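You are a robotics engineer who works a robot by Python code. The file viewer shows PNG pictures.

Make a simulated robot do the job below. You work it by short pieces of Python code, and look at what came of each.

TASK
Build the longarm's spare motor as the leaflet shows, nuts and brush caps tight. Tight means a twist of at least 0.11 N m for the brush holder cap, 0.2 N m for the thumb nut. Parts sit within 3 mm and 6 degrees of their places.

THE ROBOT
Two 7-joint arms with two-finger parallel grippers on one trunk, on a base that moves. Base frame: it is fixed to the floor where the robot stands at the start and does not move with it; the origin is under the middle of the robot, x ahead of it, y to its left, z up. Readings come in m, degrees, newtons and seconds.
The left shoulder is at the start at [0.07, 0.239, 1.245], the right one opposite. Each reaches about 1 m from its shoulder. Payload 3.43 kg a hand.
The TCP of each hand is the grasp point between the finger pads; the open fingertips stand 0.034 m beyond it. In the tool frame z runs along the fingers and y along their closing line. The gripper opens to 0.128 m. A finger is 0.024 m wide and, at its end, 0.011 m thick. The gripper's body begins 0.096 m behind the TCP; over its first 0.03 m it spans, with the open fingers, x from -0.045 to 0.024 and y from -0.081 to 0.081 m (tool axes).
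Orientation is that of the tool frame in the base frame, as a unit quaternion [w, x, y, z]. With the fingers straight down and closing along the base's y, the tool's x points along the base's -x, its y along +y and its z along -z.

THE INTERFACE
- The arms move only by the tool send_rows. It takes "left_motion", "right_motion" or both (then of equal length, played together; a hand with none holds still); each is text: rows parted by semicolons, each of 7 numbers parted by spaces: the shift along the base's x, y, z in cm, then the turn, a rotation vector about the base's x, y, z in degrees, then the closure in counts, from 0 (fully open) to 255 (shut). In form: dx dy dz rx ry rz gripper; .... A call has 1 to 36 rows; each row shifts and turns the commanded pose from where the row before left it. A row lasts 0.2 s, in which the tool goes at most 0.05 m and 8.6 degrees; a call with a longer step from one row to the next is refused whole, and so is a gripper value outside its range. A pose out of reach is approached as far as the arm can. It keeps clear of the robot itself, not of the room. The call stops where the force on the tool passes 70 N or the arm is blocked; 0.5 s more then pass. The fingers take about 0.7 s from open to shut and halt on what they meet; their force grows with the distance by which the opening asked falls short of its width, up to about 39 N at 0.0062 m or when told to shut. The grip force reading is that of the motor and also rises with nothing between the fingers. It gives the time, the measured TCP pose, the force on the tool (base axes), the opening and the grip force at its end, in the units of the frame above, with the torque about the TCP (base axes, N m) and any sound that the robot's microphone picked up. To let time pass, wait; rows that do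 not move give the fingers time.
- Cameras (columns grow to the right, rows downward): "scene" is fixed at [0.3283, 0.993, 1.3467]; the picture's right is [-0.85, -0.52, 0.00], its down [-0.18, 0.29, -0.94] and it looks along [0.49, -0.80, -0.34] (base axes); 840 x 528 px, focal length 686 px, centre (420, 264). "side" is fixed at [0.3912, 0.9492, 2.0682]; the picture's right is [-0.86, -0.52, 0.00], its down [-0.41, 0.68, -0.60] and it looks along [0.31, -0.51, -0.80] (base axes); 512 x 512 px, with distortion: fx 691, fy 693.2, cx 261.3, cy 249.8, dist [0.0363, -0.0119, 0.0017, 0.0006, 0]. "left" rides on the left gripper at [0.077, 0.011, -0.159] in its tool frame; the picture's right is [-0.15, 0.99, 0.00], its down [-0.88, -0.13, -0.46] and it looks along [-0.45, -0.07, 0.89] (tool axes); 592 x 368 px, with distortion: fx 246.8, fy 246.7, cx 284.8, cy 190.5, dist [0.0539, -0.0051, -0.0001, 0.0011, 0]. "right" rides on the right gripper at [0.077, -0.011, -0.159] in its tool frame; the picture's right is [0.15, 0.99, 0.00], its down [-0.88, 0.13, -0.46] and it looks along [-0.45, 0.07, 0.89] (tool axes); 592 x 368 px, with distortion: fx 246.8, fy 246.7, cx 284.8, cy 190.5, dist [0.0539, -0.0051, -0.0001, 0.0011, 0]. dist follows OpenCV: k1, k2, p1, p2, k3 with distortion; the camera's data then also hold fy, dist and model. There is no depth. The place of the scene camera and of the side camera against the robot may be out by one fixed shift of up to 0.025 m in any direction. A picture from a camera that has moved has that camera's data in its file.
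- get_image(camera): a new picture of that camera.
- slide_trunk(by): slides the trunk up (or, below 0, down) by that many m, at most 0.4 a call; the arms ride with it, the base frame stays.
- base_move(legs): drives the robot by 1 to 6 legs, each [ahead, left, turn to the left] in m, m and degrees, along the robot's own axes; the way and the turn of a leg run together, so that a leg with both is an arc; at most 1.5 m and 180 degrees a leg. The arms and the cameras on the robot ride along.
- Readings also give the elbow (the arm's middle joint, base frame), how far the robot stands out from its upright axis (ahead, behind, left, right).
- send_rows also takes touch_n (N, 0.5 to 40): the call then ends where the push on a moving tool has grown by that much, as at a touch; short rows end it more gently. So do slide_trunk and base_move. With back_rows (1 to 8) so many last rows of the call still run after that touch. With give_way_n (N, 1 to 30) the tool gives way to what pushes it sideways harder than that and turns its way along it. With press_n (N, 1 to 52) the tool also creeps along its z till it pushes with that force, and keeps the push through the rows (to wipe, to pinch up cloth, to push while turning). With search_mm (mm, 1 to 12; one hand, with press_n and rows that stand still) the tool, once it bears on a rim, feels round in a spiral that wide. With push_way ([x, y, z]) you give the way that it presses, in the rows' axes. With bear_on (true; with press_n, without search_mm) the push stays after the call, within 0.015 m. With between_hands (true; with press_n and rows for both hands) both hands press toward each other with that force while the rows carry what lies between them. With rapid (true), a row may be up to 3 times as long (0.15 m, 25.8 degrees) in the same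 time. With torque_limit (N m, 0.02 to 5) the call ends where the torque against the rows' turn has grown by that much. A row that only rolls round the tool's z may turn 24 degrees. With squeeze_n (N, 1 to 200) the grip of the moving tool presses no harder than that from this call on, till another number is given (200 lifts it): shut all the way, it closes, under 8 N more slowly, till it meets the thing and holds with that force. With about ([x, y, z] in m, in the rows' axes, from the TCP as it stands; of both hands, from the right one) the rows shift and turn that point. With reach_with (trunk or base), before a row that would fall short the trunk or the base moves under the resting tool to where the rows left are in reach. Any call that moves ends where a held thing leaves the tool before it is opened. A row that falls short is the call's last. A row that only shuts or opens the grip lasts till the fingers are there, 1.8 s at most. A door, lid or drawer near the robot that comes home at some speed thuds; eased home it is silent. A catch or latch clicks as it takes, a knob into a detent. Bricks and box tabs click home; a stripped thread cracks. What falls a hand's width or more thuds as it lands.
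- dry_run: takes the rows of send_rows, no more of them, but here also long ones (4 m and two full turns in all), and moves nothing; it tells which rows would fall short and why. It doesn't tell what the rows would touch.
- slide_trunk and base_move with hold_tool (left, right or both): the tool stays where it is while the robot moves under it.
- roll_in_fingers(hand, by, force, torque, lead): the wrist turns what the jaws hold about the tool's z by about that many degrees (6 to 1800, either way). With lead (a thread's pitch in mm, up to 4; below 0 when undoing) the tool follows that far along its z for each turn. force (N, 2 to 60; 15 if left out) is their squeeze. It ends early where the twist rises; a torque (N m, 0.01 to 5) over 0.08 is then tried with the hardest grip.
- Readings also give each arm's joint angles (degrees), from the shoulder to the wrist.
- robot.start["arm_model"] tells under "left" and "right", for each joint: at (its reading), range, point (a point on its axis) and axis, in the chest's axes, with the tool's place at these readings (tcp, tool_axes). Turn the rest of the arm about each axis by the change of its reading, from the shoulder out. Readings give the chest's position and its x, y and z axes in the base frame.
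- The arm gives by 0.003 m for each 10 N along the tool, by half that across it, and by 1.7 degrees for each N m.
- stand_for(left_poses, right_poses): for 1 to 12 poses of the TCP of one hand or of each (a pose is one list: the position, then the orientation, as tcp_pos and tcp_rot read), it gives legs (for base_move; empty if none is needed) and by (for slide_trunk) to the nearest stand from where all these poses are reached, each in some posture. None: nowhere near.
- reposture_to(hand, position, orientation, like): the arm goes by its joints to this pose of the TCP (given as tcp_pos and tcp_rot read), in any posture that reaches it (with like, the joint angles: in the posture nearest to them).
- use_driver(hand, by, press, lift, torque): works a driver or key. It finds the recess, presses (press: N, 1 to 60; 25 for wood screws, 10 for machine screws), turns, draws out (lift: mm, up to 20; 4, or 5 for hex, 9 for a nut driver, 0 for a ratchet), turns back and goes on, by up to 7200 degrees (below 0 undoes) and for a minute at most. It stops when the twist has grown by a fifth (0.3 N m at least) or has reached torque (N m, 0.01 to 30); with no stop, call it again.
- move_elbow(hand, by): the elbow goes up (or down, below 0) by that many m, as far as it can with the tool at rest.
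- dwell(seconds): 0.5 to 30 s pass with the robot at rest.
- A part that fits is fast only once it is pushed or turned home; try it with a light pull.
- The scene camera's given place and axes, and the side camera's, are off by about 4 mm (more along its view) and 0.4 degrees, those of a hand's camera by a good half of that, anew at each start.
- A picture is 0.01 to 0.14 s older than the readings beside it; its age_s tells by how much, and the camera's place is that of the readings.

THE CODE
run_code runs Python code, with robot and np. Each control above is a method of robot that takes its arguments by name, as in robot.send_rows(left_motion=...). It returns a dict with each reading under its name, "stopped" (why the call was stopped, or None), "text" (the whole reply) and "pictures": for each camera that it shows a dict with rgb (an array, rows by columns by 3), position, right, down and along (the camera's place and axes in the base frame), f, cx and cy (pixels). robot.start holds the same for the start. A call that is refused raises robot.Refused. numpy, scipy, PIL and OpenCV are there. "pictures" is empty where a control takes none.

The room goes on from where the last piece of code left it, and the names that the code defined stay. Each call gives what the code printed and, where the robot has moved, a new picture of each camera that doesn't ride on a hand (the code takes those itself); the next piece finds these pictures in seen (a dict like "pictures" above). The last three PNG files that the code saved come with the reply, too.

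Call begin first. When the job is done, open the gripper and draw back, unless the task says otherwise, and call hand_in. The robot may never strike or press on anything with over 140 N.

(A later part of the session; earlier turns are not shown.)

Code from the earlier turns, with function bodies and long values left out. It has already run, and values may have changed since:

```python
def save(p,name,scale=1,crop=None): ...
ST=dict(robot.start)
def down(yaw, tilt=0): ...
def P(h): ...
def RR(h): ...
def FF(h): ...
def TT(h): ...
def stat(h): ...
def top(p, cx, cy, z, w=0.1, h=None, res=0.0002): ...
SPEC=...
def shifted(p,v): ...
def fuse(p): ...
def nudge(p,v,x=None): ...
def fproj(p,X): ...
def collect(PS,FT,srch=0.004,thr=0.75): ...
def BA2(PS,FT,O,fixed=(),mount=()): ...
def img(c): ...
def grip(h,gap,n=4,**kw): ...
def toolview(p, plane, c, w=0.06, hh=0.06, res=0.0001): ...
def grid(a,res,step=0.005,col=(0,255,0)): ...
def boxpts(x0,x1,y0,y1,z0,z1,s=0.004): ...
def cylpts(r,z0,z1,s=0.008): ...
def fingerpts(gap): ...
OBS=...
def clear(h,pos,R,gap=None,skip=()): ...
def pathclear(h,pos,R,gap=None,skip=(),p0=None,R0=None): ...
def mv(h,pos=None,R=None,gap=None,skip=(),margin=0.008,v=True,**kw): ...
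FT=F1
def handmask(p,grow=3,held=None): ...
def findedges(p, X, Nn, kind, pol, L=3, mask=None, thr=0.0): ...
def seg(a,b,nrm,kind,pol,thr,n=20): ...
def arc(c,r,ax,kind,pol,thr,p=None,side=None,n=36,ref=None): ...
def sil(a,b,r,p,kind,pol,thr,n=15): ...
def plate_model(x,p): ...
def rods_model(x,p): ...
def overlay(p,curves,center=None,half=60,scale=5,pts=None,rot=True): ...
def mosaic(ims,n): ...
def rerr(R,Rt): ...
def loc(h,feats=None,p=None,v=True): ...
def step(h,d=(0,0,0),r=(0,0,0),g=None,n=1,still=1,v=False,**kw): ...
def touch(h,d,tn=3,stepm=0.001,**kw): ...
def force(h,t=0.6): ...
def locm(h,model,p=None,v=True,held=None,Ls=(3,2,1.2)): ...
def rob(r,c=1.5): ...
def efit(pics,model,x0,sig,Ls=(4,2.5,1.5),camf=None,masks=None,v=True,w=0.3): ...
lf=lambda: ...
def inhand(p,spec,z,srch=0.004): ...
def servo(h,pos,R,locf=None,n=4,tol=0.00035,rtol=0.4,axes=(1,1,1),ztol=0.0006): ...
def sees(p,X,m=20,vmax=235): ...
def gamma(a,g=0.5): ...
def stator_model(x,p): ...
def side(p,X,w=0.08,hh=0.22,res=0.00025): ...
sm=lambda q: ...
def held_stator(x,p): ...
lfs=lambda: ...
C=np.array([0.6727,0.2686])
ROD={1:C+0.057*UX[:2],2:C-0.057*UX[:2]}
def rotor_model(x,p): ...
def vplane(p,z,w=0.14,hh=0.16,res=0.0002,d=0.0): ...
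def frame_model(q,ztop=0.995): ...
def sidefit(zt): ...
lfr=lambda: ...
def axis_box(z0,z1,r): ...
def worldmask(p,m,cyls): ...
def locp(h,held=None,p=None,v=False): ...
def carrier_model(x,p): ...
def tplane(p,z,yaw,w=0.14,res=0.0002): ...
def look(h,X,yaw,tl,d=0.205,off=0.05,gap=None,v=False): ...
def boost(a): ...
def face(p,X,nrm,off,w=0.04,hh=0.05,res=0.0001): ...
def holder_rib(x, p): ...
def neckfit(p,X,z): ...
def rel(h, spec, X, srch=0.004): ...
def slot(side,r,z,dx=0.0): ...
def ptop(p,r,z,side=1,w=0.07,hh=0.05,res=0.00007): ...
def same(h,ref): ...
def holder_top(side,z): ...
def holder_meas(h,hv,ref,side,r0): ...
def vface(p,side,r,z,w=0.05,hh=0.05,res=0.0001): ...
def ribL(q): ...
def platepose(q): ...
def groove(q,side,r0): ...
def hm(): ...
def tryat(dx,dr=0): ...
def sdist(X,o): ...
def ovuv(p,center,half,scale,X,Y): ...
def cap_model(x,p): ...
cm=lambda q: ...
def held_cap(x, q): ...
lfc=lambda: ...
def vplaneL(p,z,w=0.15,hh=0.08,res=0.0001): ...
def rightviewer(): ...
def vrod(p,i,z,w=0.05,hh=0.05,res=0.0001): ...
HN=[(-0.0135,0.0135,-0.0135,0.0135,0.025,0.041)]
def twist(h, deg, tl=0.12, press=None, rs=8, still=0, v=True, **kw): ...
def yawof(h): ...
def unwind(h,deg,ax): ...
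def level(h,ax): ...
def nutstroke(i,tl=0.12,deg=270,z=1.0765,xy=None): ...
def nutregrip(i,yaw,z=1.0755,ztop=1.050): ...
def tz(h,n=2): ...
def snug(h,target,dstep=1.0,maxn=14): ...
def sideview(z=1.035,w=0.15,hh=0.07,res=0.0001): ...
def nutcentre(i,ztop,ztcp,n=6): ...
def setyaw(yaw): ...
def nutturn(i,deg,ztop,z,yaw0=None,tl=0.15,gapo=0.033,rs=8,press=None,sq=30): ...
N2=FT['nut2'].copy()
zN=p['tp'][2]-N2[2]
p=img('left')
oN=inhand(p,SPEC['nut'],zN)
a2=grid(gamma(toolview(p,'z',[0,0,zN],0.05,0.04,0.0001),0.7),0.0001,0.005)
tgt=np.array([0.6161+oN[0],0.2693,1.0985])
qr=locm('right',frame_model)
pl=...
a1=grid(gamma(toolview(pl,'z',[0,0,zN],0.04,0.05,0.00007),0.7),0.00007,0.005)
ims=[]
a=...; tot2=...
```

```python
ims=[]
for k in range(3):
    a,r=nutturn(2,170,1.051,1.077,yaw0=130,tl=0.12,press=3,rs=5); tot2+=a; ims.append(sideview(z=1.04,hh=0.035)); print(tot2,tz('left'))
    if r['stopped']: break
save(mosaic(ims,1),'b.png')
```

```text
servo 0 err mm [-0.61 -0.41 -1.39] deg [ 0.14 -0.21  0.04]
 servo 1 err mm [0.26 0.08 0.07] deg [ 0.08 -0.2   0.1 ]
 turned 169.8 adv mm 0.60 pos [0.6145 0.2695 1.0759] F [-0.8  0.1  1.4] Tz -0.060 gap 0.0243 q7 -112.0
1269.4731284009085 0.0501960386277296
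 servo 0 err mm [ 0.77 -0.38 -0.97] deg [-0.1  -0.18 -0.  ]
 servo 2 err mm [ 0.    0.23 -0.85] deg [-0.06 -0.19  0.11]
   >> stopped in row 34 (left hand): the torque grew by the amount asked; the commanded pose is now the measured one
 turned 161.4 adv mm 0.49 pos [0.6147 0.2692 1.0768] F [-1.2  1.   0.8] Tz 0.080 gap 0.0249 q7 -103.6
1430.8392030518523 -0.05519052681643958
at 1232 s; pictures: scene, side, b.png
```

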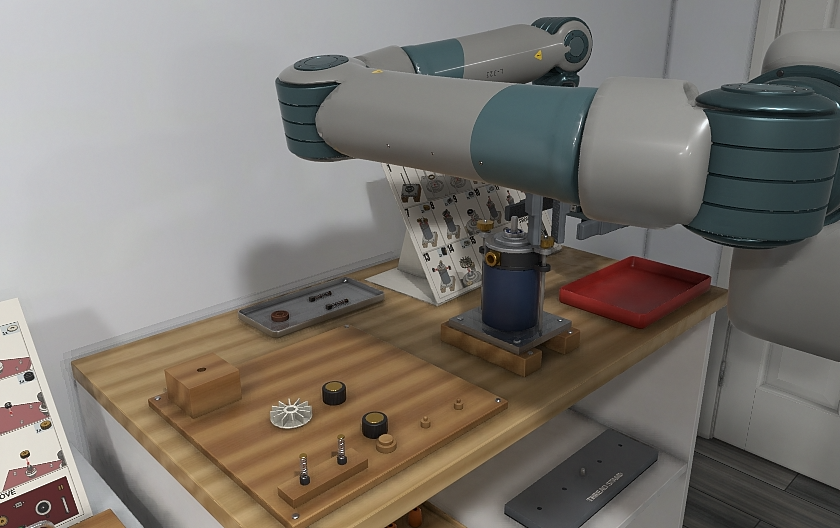

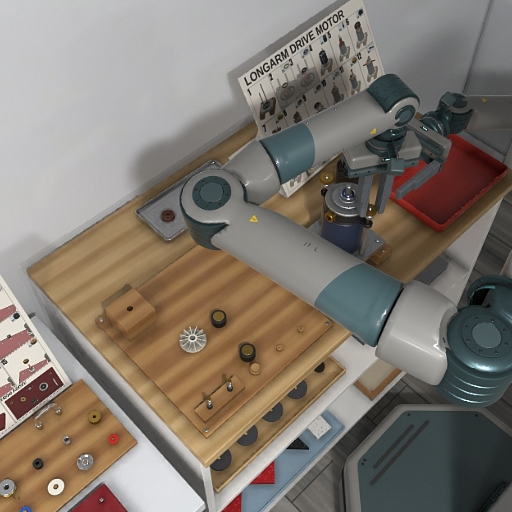

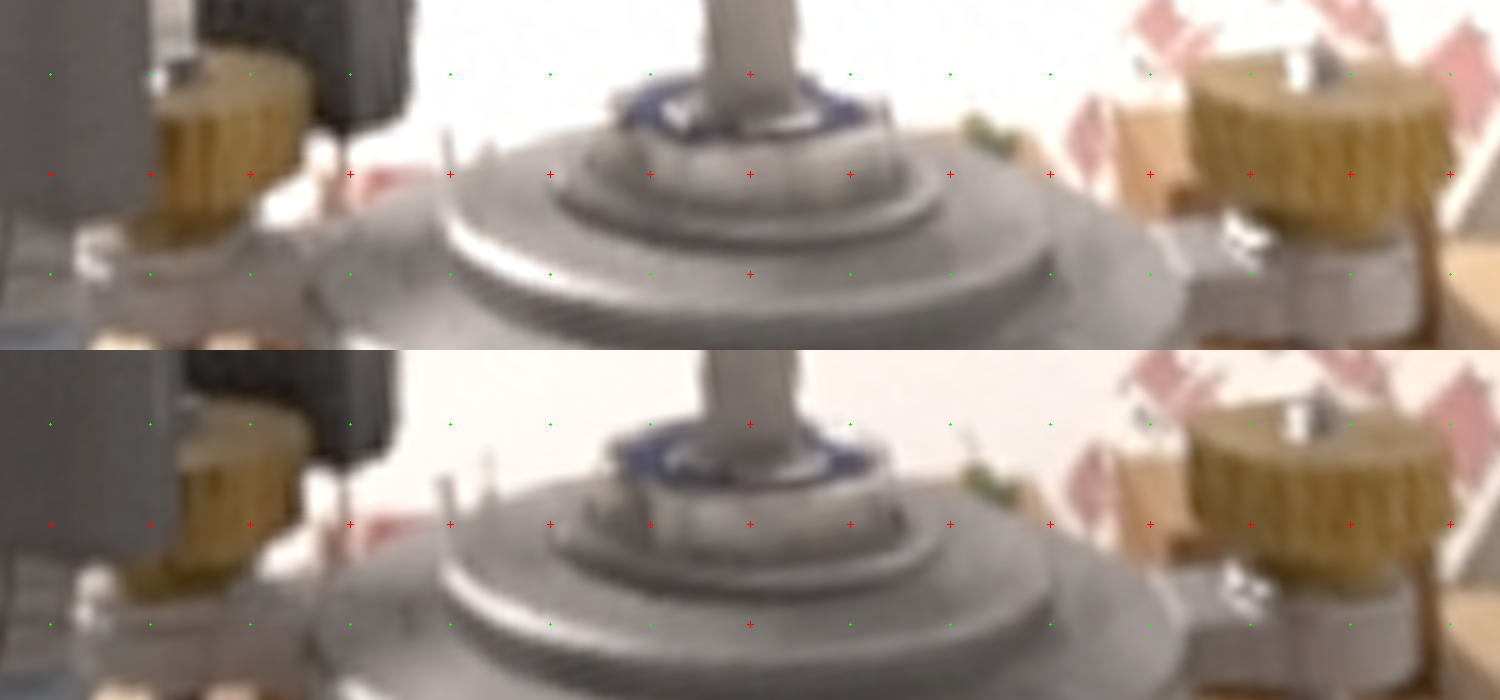

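```python
OBS['nutB']=('c',*ROD[2],0.0135,1.05)
def tonut(i,yaw):
    grip('left',0.034,n=3); step('left',[0,0,1.125-P('left')[2]],n=2)
    mv('left',[*ROD[i],1.125],down(yawof('left')),v=False); setyaw(yaw)
    mv('left',[*ROD[i],1.093],down(yaw),v=False,skip=('rod1','rod2','nutA','nutB'),margin=0.004)
    nutcentre(i,1.051,1.093,n=1); step('left',[0,0,-0.016],n=3,still=2)
    p=nutcentre(i,1.051,1.0765); grip('left',0,n=5,squeeze_n=200); print('  gripped',force('left'),ST['left_finger_gap'])
tonut(1,130)
a,r=twist('left',160,tl=0.12,press=3,rs=4.5); print(tz('left'))
save(sideview(z=1.04,hh=0.04),'b.png')
```

```text
servo 0 err mm [-0.26 -0.51  0.1 ] deg [0.15 0.32 0.13]
 servo 1 err mm [-0.27 -0.38  0.2 ] deg [0.16 0.32 0.14]
 servo 0 err mm [ 0.1   0.26 -0.64] deg [0.13 0.38 0.1 ]
 servo 6 err mm [-0.07 -0.2  -0.52] deg [-0.04  0.15 -0.15]
  gripped (array([ 0.7502, -2.5956,  2.1   ]), array([-0.0679, -0.0169, -0.03  ])) 0.0242
   >> stopped in row 27 (left hand): the torque grew by the amount asked; the commanded pose is now the measured one
 turned 116.4 adv mm 0.30 pos [0.7291 0.2676 1.0765] F [-1.3  1.   0.6] Tz 0.110 gap 0.0242 q7 -79.0
-0.04001944972770381
at 1259 s; pictures: scene, side, b.png
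```

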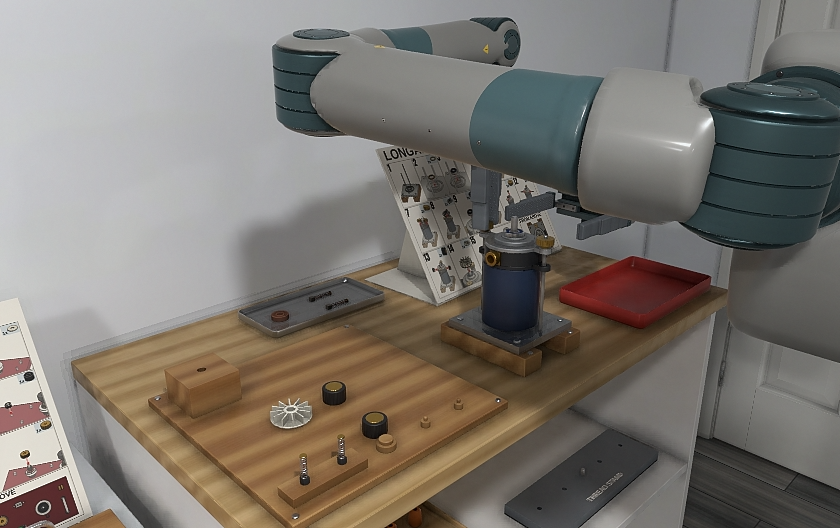

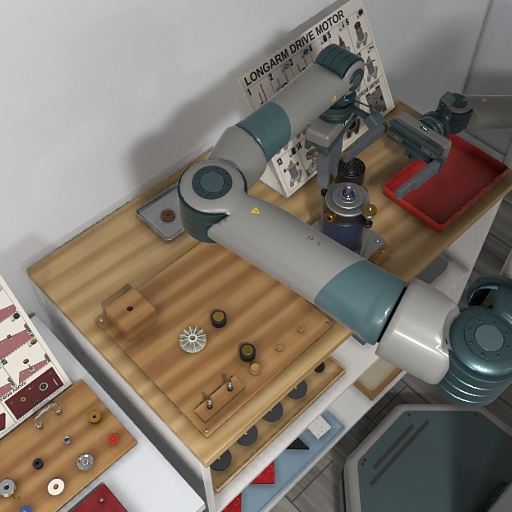

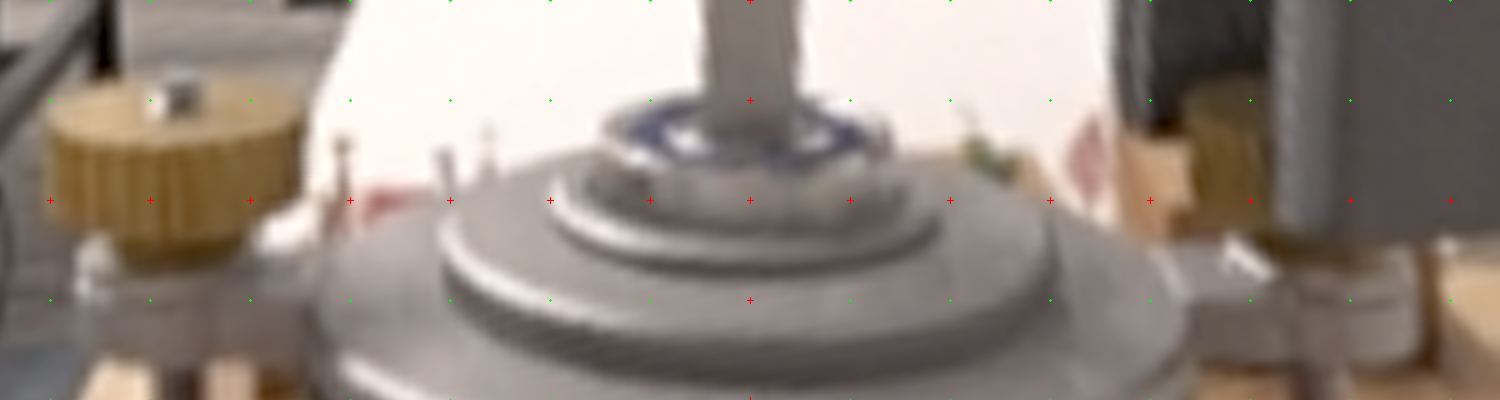

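```python
ok=snug('left',0.30,1.5,16); print(ok)
save(sideview(z=1.04,hh=0.04),'b.png')
```

```text
step 0 angle 1.5 twist 0.059 0.039 F [-1.7  2.  -0.2] gap 0.0242
  step 1 angle 2.9 twist 0.099 0.049 F [-1.5  1.1  0.7] gap 0.0242
  step 2 angle 4.4 twist 0.079 0.064 F [-1.9  1.8  0.5] gap 0.0242
  step 3 angle 5.7 twist 0.099 0.049 F [-1.6  1.1  0.8] gap 0.0242
  step 4 angle 7.2 twist 0.110 0.049 F [-0.8  2.4  0.2] gap 0.0242
  step 5 angle 8.6 twist 0.100 0.050 F [-2.2  2.1 -0.9] gap 0.0242
  step 6 angle 10.1 twist 0.079 0.034 F [-0.7  2.1  0.2] gap 0.0242
  step 7 angle 11.8 twist 0.110 0.045 F [-1.6  2.5  0.3] gap 0.0242
  step 8 angle 13.3 twist 0.102 0.066 F [-2.1  0.6 -0.6] gap 0.0242
  step 9 angle 14.7 twist 0.080 0.054 F [-2.3  2.5  0.7] gap 0.0242
  step 10 angle 16.0 twist 0.081 0.071 F [-2.6  0.6 -0.1] gap 0.0242
  step 11 angle 17.9 twist 0.110 0.060 F [ 0.6 -1.1 -0.6] gap 0.0241
  step 12 angle 19.5 twist 0.130 0.050 F [ 0.7 -1.5 -0.1] gap 0.0241
  step 13 angle 20.9 twist 0.110 0.070 F [ 0.4 -2.   0.3] gap 0.0241
  step 14 angle 22.3 twist 0.120 0.065 F [-1.1  1.7  0.3] gap 0.0241
  step 15 angle 23.8 twist 0.071 0.036 F [-2.5  0.7 -0.1] gap 0.0241
False
at 1286 s; pictures: scene, side, b.png
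```

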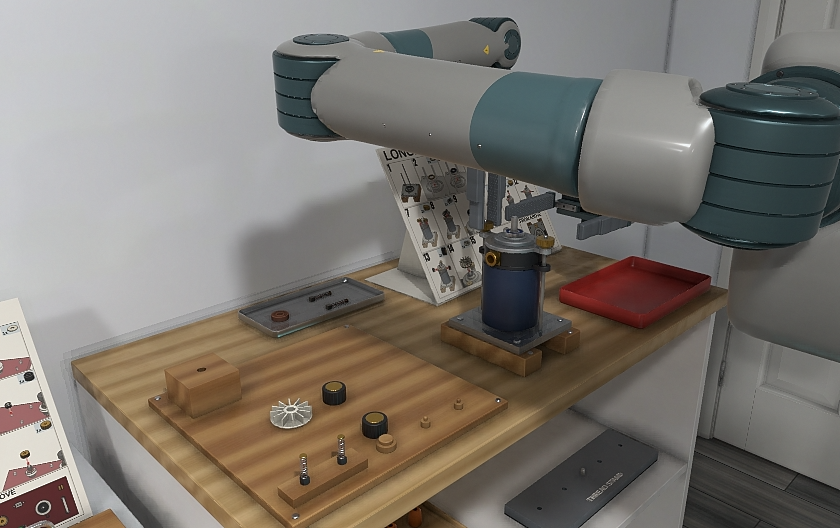

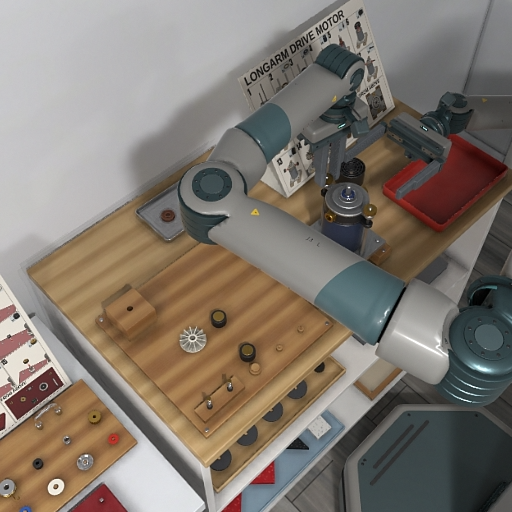

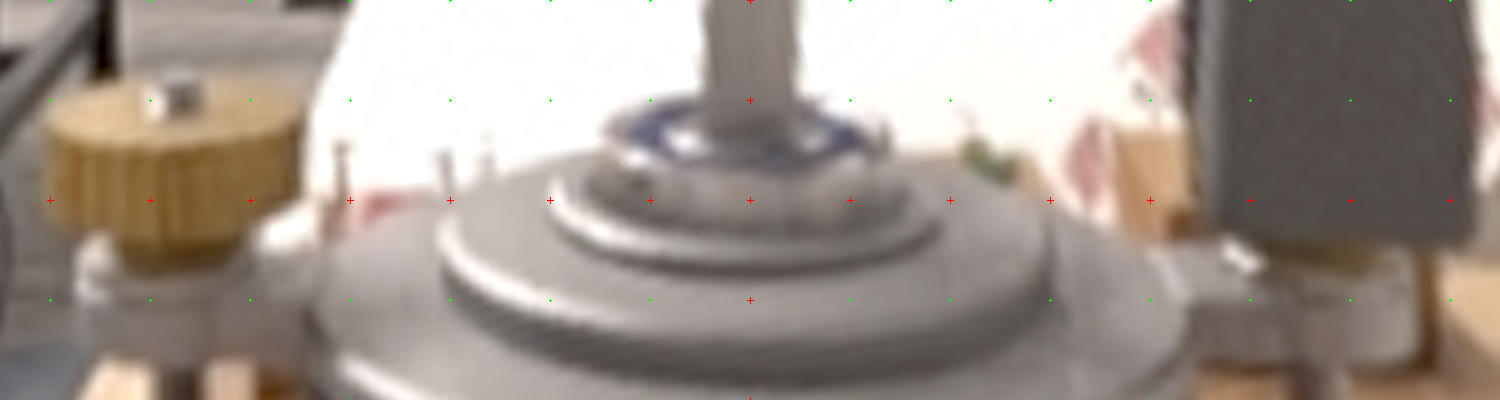

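```python
tot1=1425
a,r=nutturn(1,140,1.051,1.0762,yaw0=100,tl=0.26,press=3,rs=4,sq=200); tot1+=a; print(tot1,tz('left'))
save(sideview(z=1.03,hh=0.06),'b.png')
```

```text
servo 0 err mm [-0.05 -0.94 -0.82] deg [-0.18  0.18 -0.03]
 servo 5 err mm [ 0.42 -0.1   0.12] deg [-0.12  0.26  0.07]
   >> stopped in row 19 (left hand): the torque grew by the amount asked; the commanded pose is now the measured one
 turned 66.3 adv mm 0.10 pos [0.7289 0.2677 1.0751] F [-2.8  1.2 -0.7] Tz 0.180 gap 0.0249 q7 -58.7
1491.2814427792166 -0.0502162644945784
at 1302 s; pictures: scene, side, b.png
```

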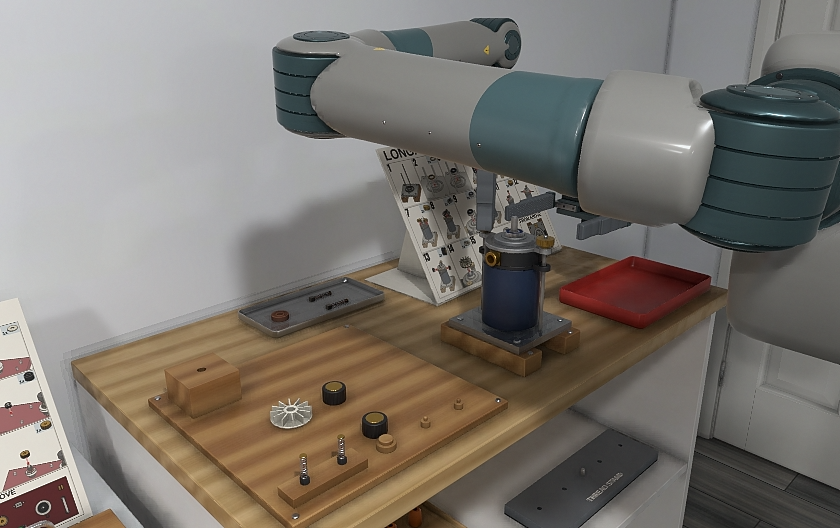

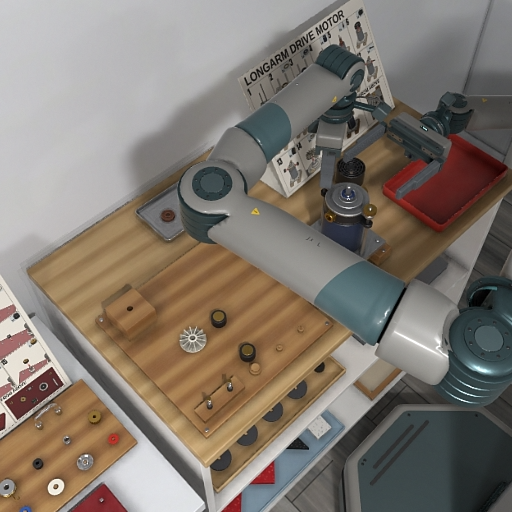

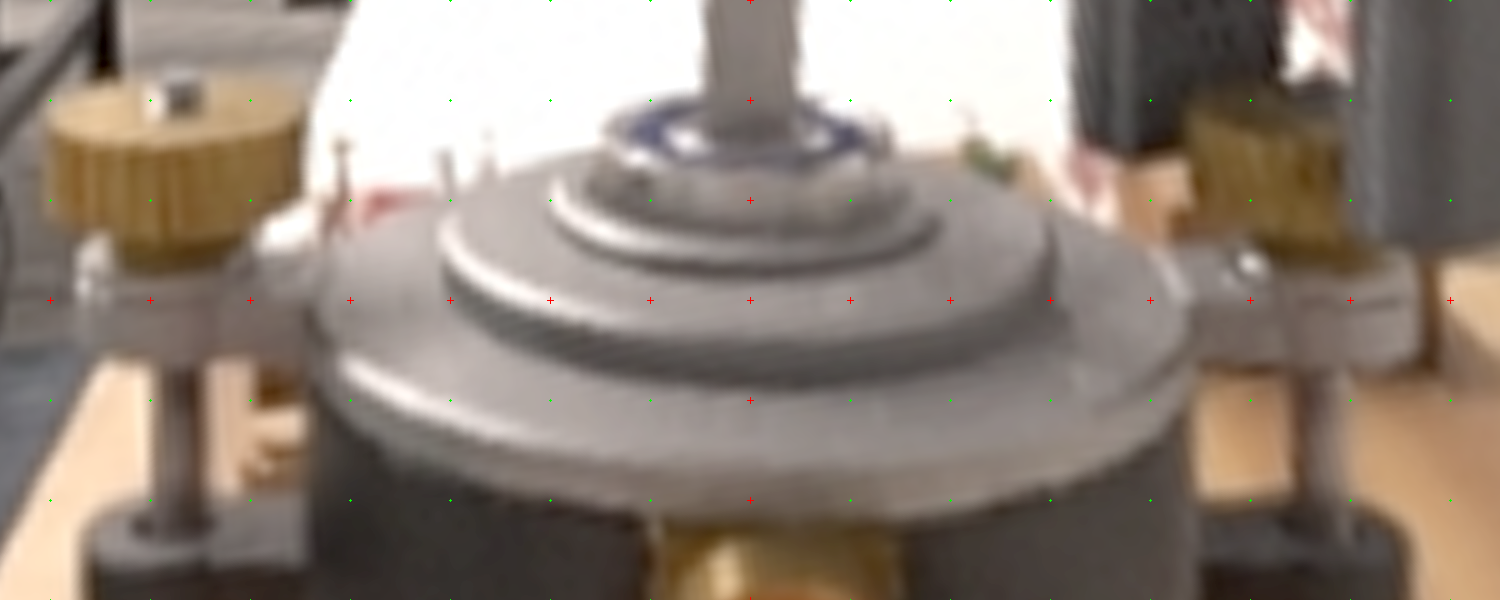

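```python
ok=snug('left',0.28,2.0,10); print(ok)
```

```text
step 0 angle 1.6 twist 0.180 0.100 F [-1.3  2.4  0.3] gap 0.0249
  step 1 angle 3.5 twist 0.190 0.085 F [-2.4  1.8 -0.7] gap 0.0249
  step 2 angle 5.3 twist 0.170 0.075 F [-1.7  1.8 -0.6] gap 0.0249
  step 3 angle 7.4 twist 0.221 0.091 F [-2.   0.6 -0.4] gap 0.0249
  step 4 angle 9.7 twist 0.231 0.071 F [-1.4  0.9  0.5] gap 0.0249
  step 5 angle 11.5 twist 0.180 0.060 F [-1.   0.6  0.7] gap 0.0249
  step 6 angle 13.5 twist 0.211 0.081 F [-1.2  0.8  0. ] gap 0.0249
  step 7 angle 15.5 twist 0.200 0.125 F [-1.8  0.3  0.7] gap 0.0249
  step 8 angle 17.3 twist 0.230 0.085 F [-2.6  2.6  0. ] gap 0.0249
  step 9 angle 19.5 twist 0.240 0.090 F [-2.4  1.7 -0.7] gap 0.0249
False
at 1319 s; pictures: scene, side
```

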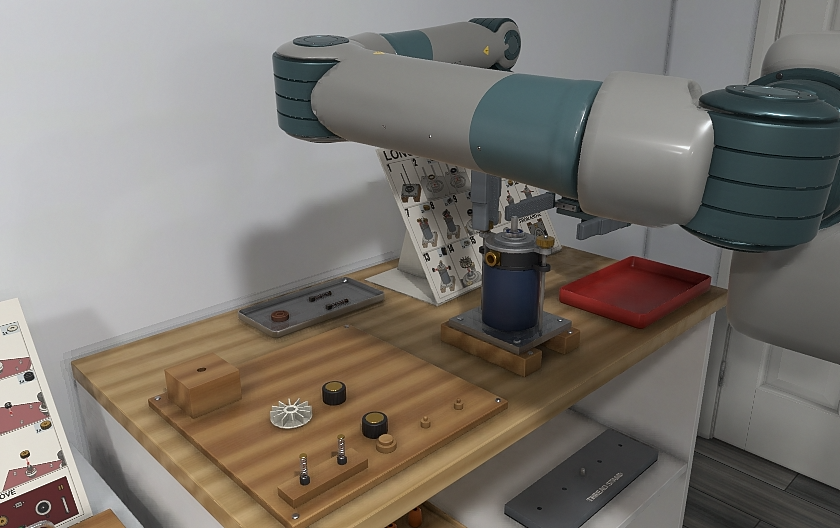

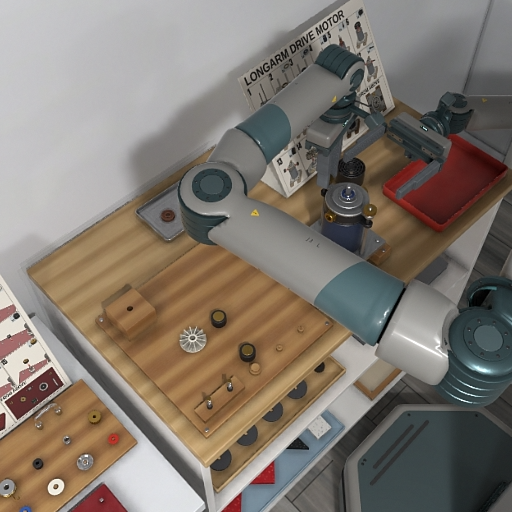

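```python
tot1+=19.5
tonut(2,130)
a,r=twist('left',140,tl=0.30,press=3,rs=4); tot2+=a; print(tot2)
ok=snug('left',0.28,2.0,2)
save(sideview(z=1.03,hh=0.06),'b.png')
```

```text
servo 0 err mm [ 0.91 -1.21 -0.93] deg [0.06 0.1  0.02]
 servo 1 err mm [-0.33 -0.7   0.53] deg [0.11 0.07 0.06]
 servo 0 err mm [-0.29 -0.68  0.3 ] deg [0.14 0.05 0.11]
 servo 2 err mm [0.05 0.39 0.02] deg [0.1  0.05 0.07]
  gripped (array([ 1.6732, -0.5104,  1.    ]), array([0.  , 0.  , 0.04])) 0.0244
   >> stopped in row 21 (left hand): the torque grew by the amount asked; the commanded pose is now the measured one
 turned 74.0 adv mm -0.30 pos [0.6156 0.269  1.0767] F [-1.3  1.8  0.5] Tz 0.260 gap 0.0241 q7 -17.9
1504.884944533346
  step 0 angle 0.8 twist 0.230 0.125 F [-1.1  0.6 -0.4] gap 0.0241
  step 1 angle 2.7 twist 0.210 0.115 F [-1.2  1.  -0.8] gap 0.0241
at 1340 s; pictures: scene, side, b.png
```

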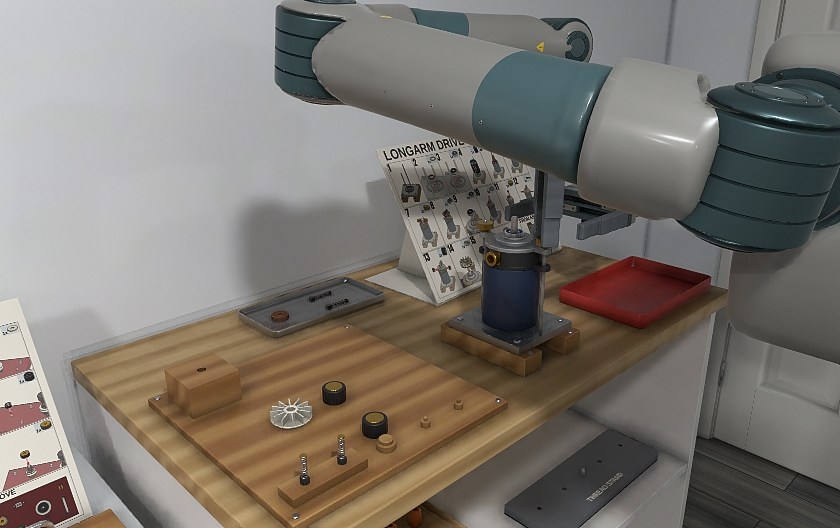

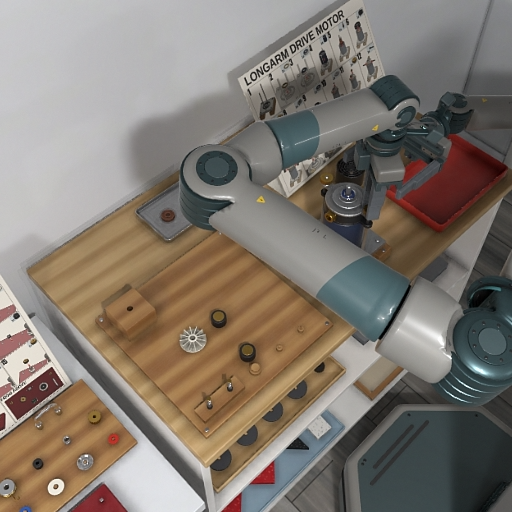

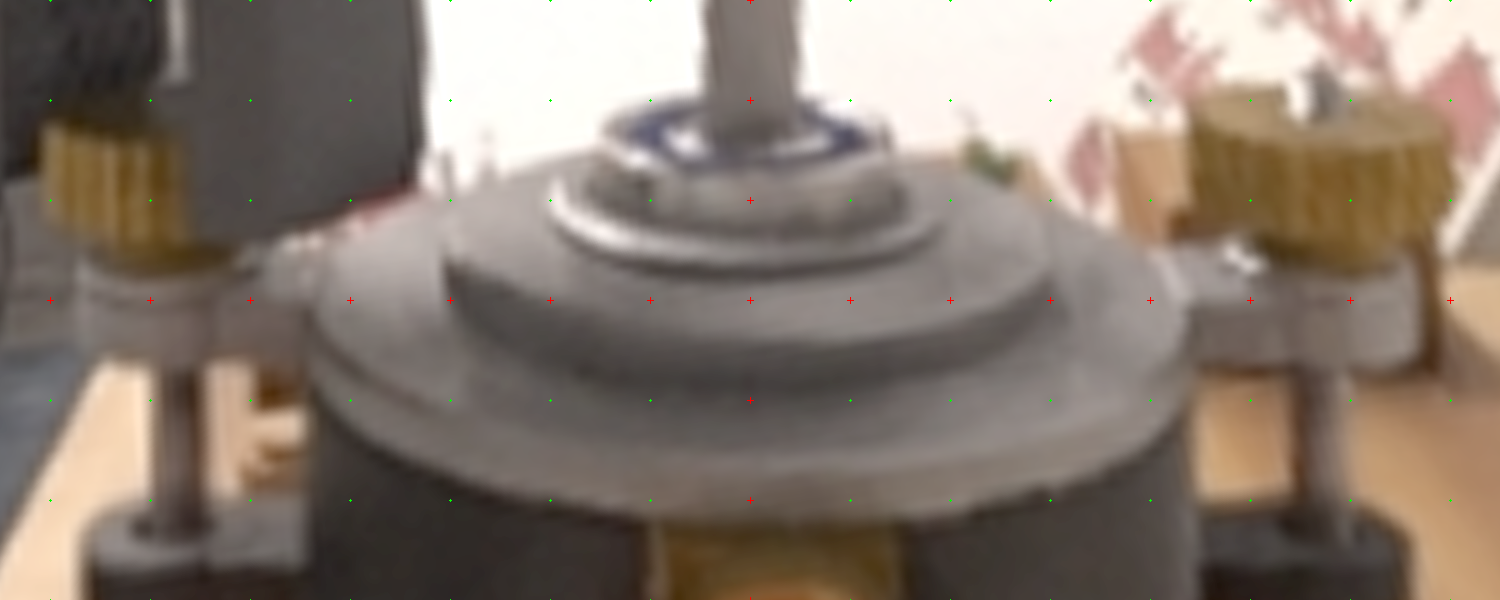

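```python
def chunks(h,target,d=12,maxn=5,rs=3):
    tot=0
    for k in range(maxn):
        a,r=twist(h,d,tl=None,rs=rs,v=False); t=-TT(h)@RR(h)[:,2]; tot+=a
        print('  +%.1f twist %.3f'%(a,t),'F',FF(h).round(1),'gap',ST[h+'_finger_gap'])
        if t>target: break
    return tot
tot2+=chunks('left',0.36); print(tot2)
```

```text
+11.5 twist 0.270 F [-1.6  0.8  0.3] gap 0.0241
  +12.3 twist 0.250 F [-1.4  2.1 -0.9] gap 0.0241
  +12.0 twist 0.370 F [-1.1  2.7  0.6] gap 0.0241
1540.5950972753378
at 1344 s; pictures: scene, side
```

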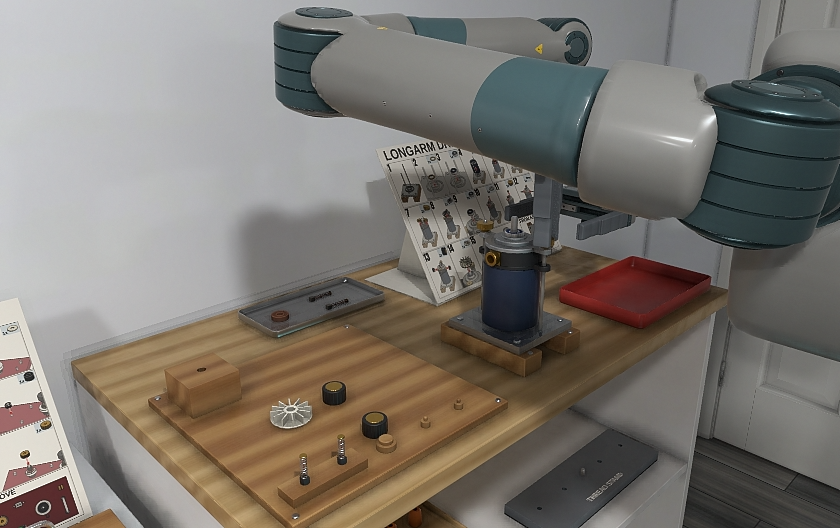

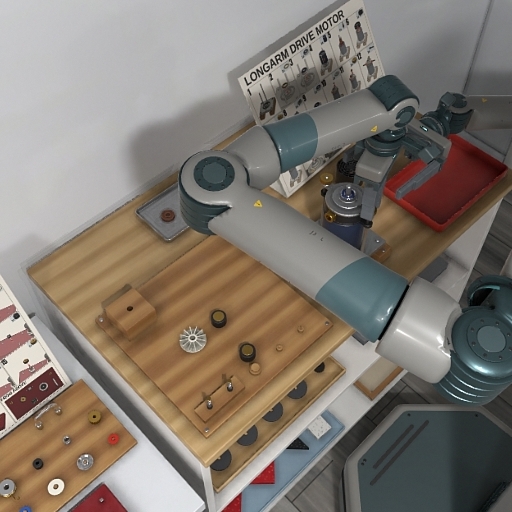

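```python
tonut(1,100)
tot1+=chunks('left',0.35,d=10,maxn=6); print(tot1)
save(sideview(z=1.03,hh=0.06),'b.png')
```

```text
servo 0 err mm [ 0.63 -0.53 -0.94] deg [0.22 0.18 0.01]
 servo 1 err mm [ 0.45 -0.15  0.45] deg [0.23 0.11 0.03]
 servo 0 err mm [ 0.84  0.37 -0.75] deg [0.22 0.11 0.03]
 servo 6 err mm [-0.36  1.16  0.33] deg [ 0.12 -0.03  0.07]
  gripped (array([-0.2661,  1.0673,  0.8   ]), array([ 0.0194, -0.0364,  0.01  ])) 0.0245
  +9.5 twist 0.140 F [-0.7 -0.4  0.1] gap 0.0244
  +9.8 twist 0.270 F [-2.5  0.8  0.1] gap 0.0244
  +10.1 twist 0.320 F [-3.   1.3 -0.7] gap 0.0244
  +10.1 twist 0.300 F [-2.9  1.3  0.3] gap 0.0244
  +9.9 twist 0.290 F [-3.7  2.2  0.3] gap 0.0244
  +10.0 twist 0.320 F [-5.4  1.3  0.3] gap 0.0244
1570.210588245817
at 1366 s; pictures: scene, side, b.png
```

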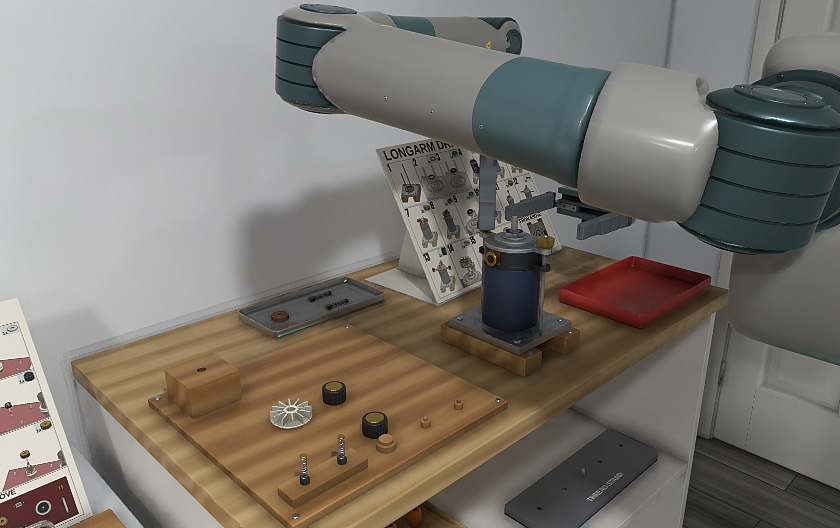

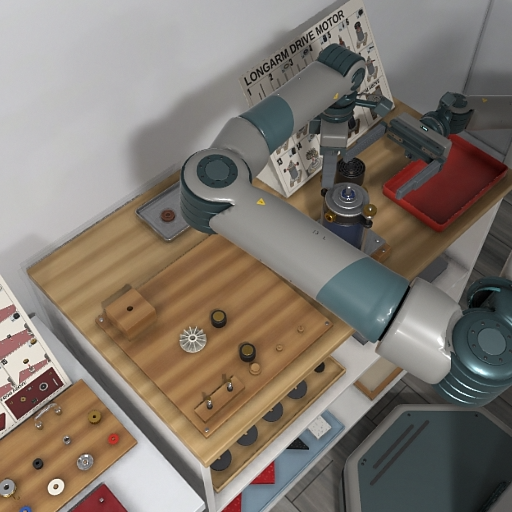

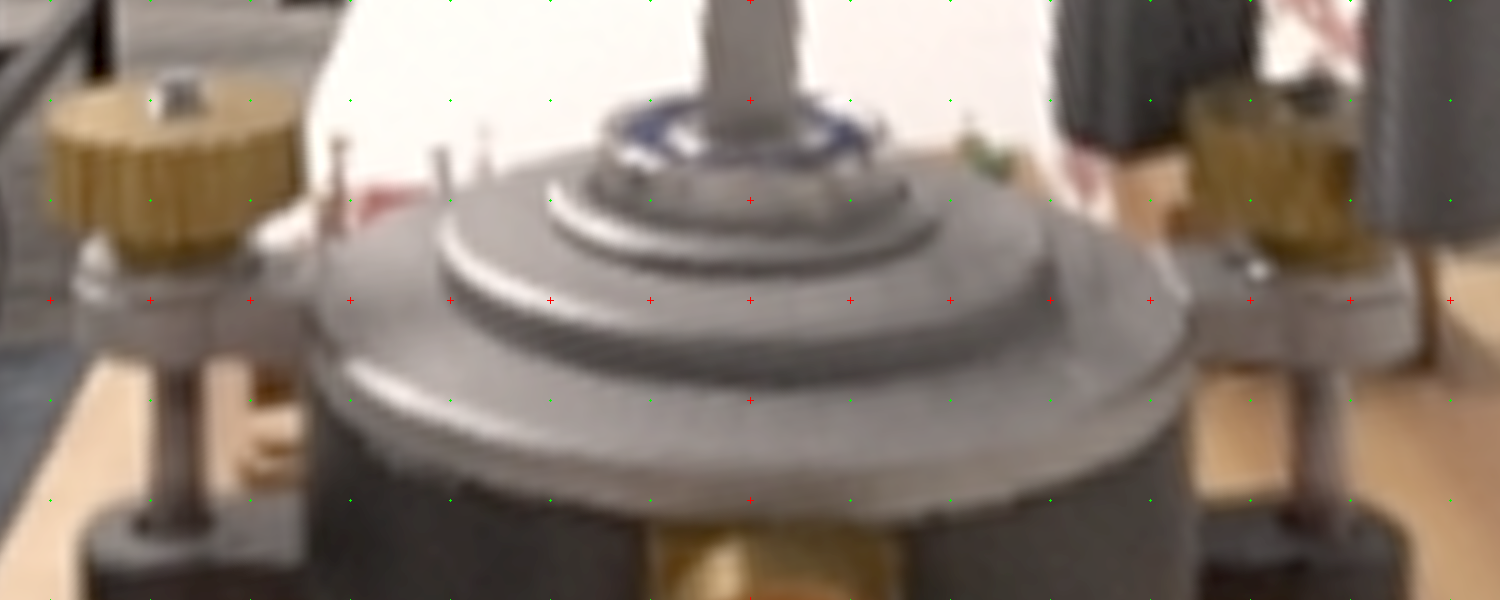

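```python
grip('left',0.036,n=4); step('left',[0,0,0.05],n=2)
mv('left',[0.72,0.36,1.14],down(40),gap=0.05,v=False)
mv('left',[0.66,0.60,1.06],down(0),v=False)
B1=np.array([0.596,0.667,0.90]); B2=np.array([0.597,0.715,0.90])
pa=look('left',(B1+B2)/2,0,0,d=0.225,off=0.04,gap=0.07,v=True); stat('left')
save(pa,'a.png',2)
sc=img('scene'); save(sc,'s.png',8,(270,420,390,510))
```

```text
loc ['cap2', 'fan'] corr [-0.5 -0.1 -0.1] tp [0.6372 0.6925 0.9664] res 0.11
left t 1374.5 pos [0.638  0.6927 0.9658] z [-0.001 -0.006 -1.   ] y [ 0.002  1.    -0.006] F [-0.5 -1.8 -0.1] T [ 0.    0.   -0.01] gap 0.0694 gf 0.1 stop None
at 1375 s; pictures: scene, side, a.png, s.png
```

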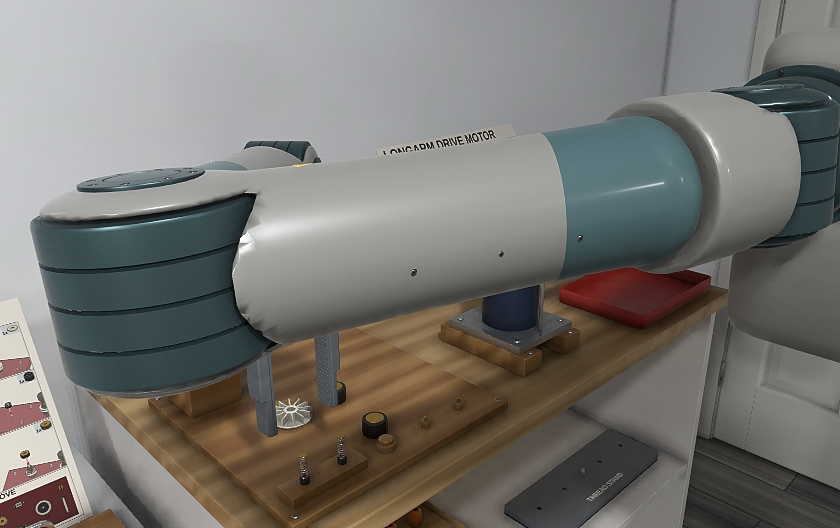

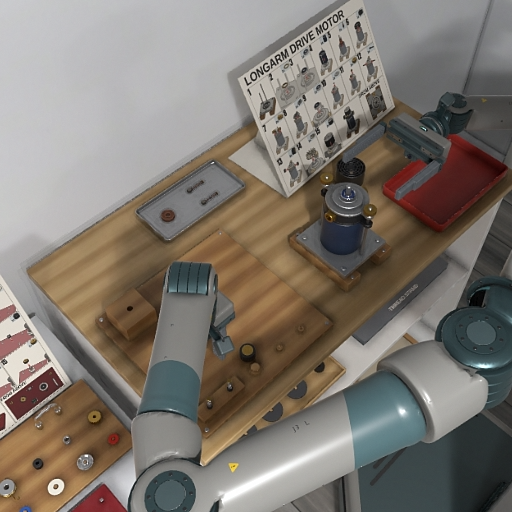

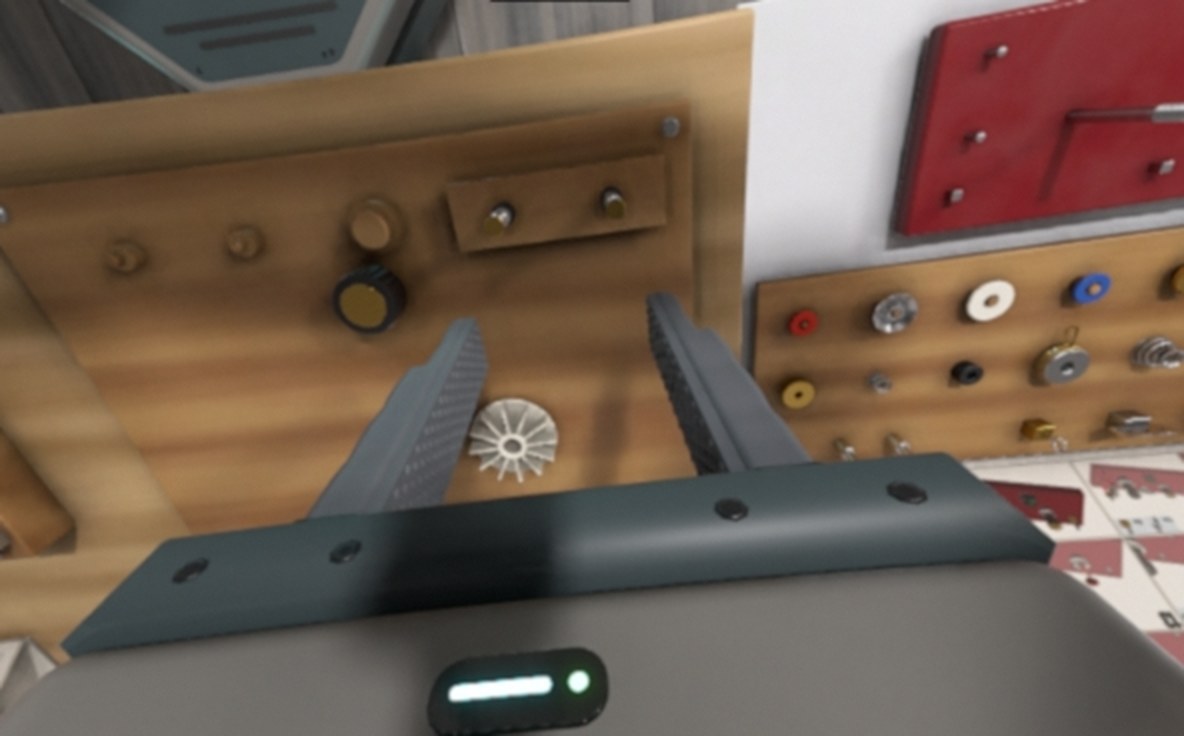

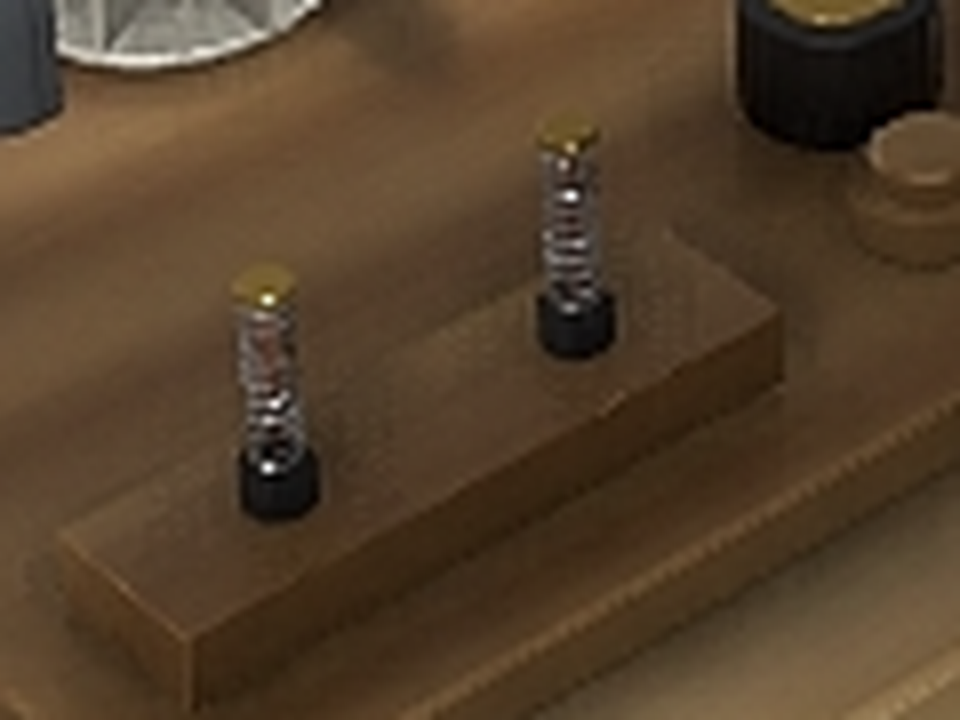

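```python
views=[pa]
for (x,y,z,yw) in [(0.60,0.62,0.965,0),(0.62,0.76,0.965,0),(0.68,0.70,0.965,90),(0.61,0.74,0.965,90)]:
    mv('left',[x,y,z],down(yw),v=False); views.append(loc('left'))
ims=[grid(gamma(top(p,0.597,y,0.915,0.04,res=0.0001),0.7),0.0001,0.005) for y in(0.667,0.715) for p in views]
save(mosaic(ims,5),'a.png')
```

```text
loc ['cap2'] corr [-0.9 -0.1 -0.3] tp [0.598  0.6199 0.964 ] res 0.07
loc ['cap1', 'cap2'] corr [-0.2 -0.2  0.1] tp [0.6203 0.76   0.9644] res 0.09
loc ['fan'] corr [-0.3  0.3 -0. ] tp [0.6812 0.6996 0.9661] res 0.02
loc ['fan'] corr [ 0.2 -0.   0.1] tp [0.6106 0.7393 0.9644] res 0.01
at 1381 s; pictures: scene, side, a.png
```

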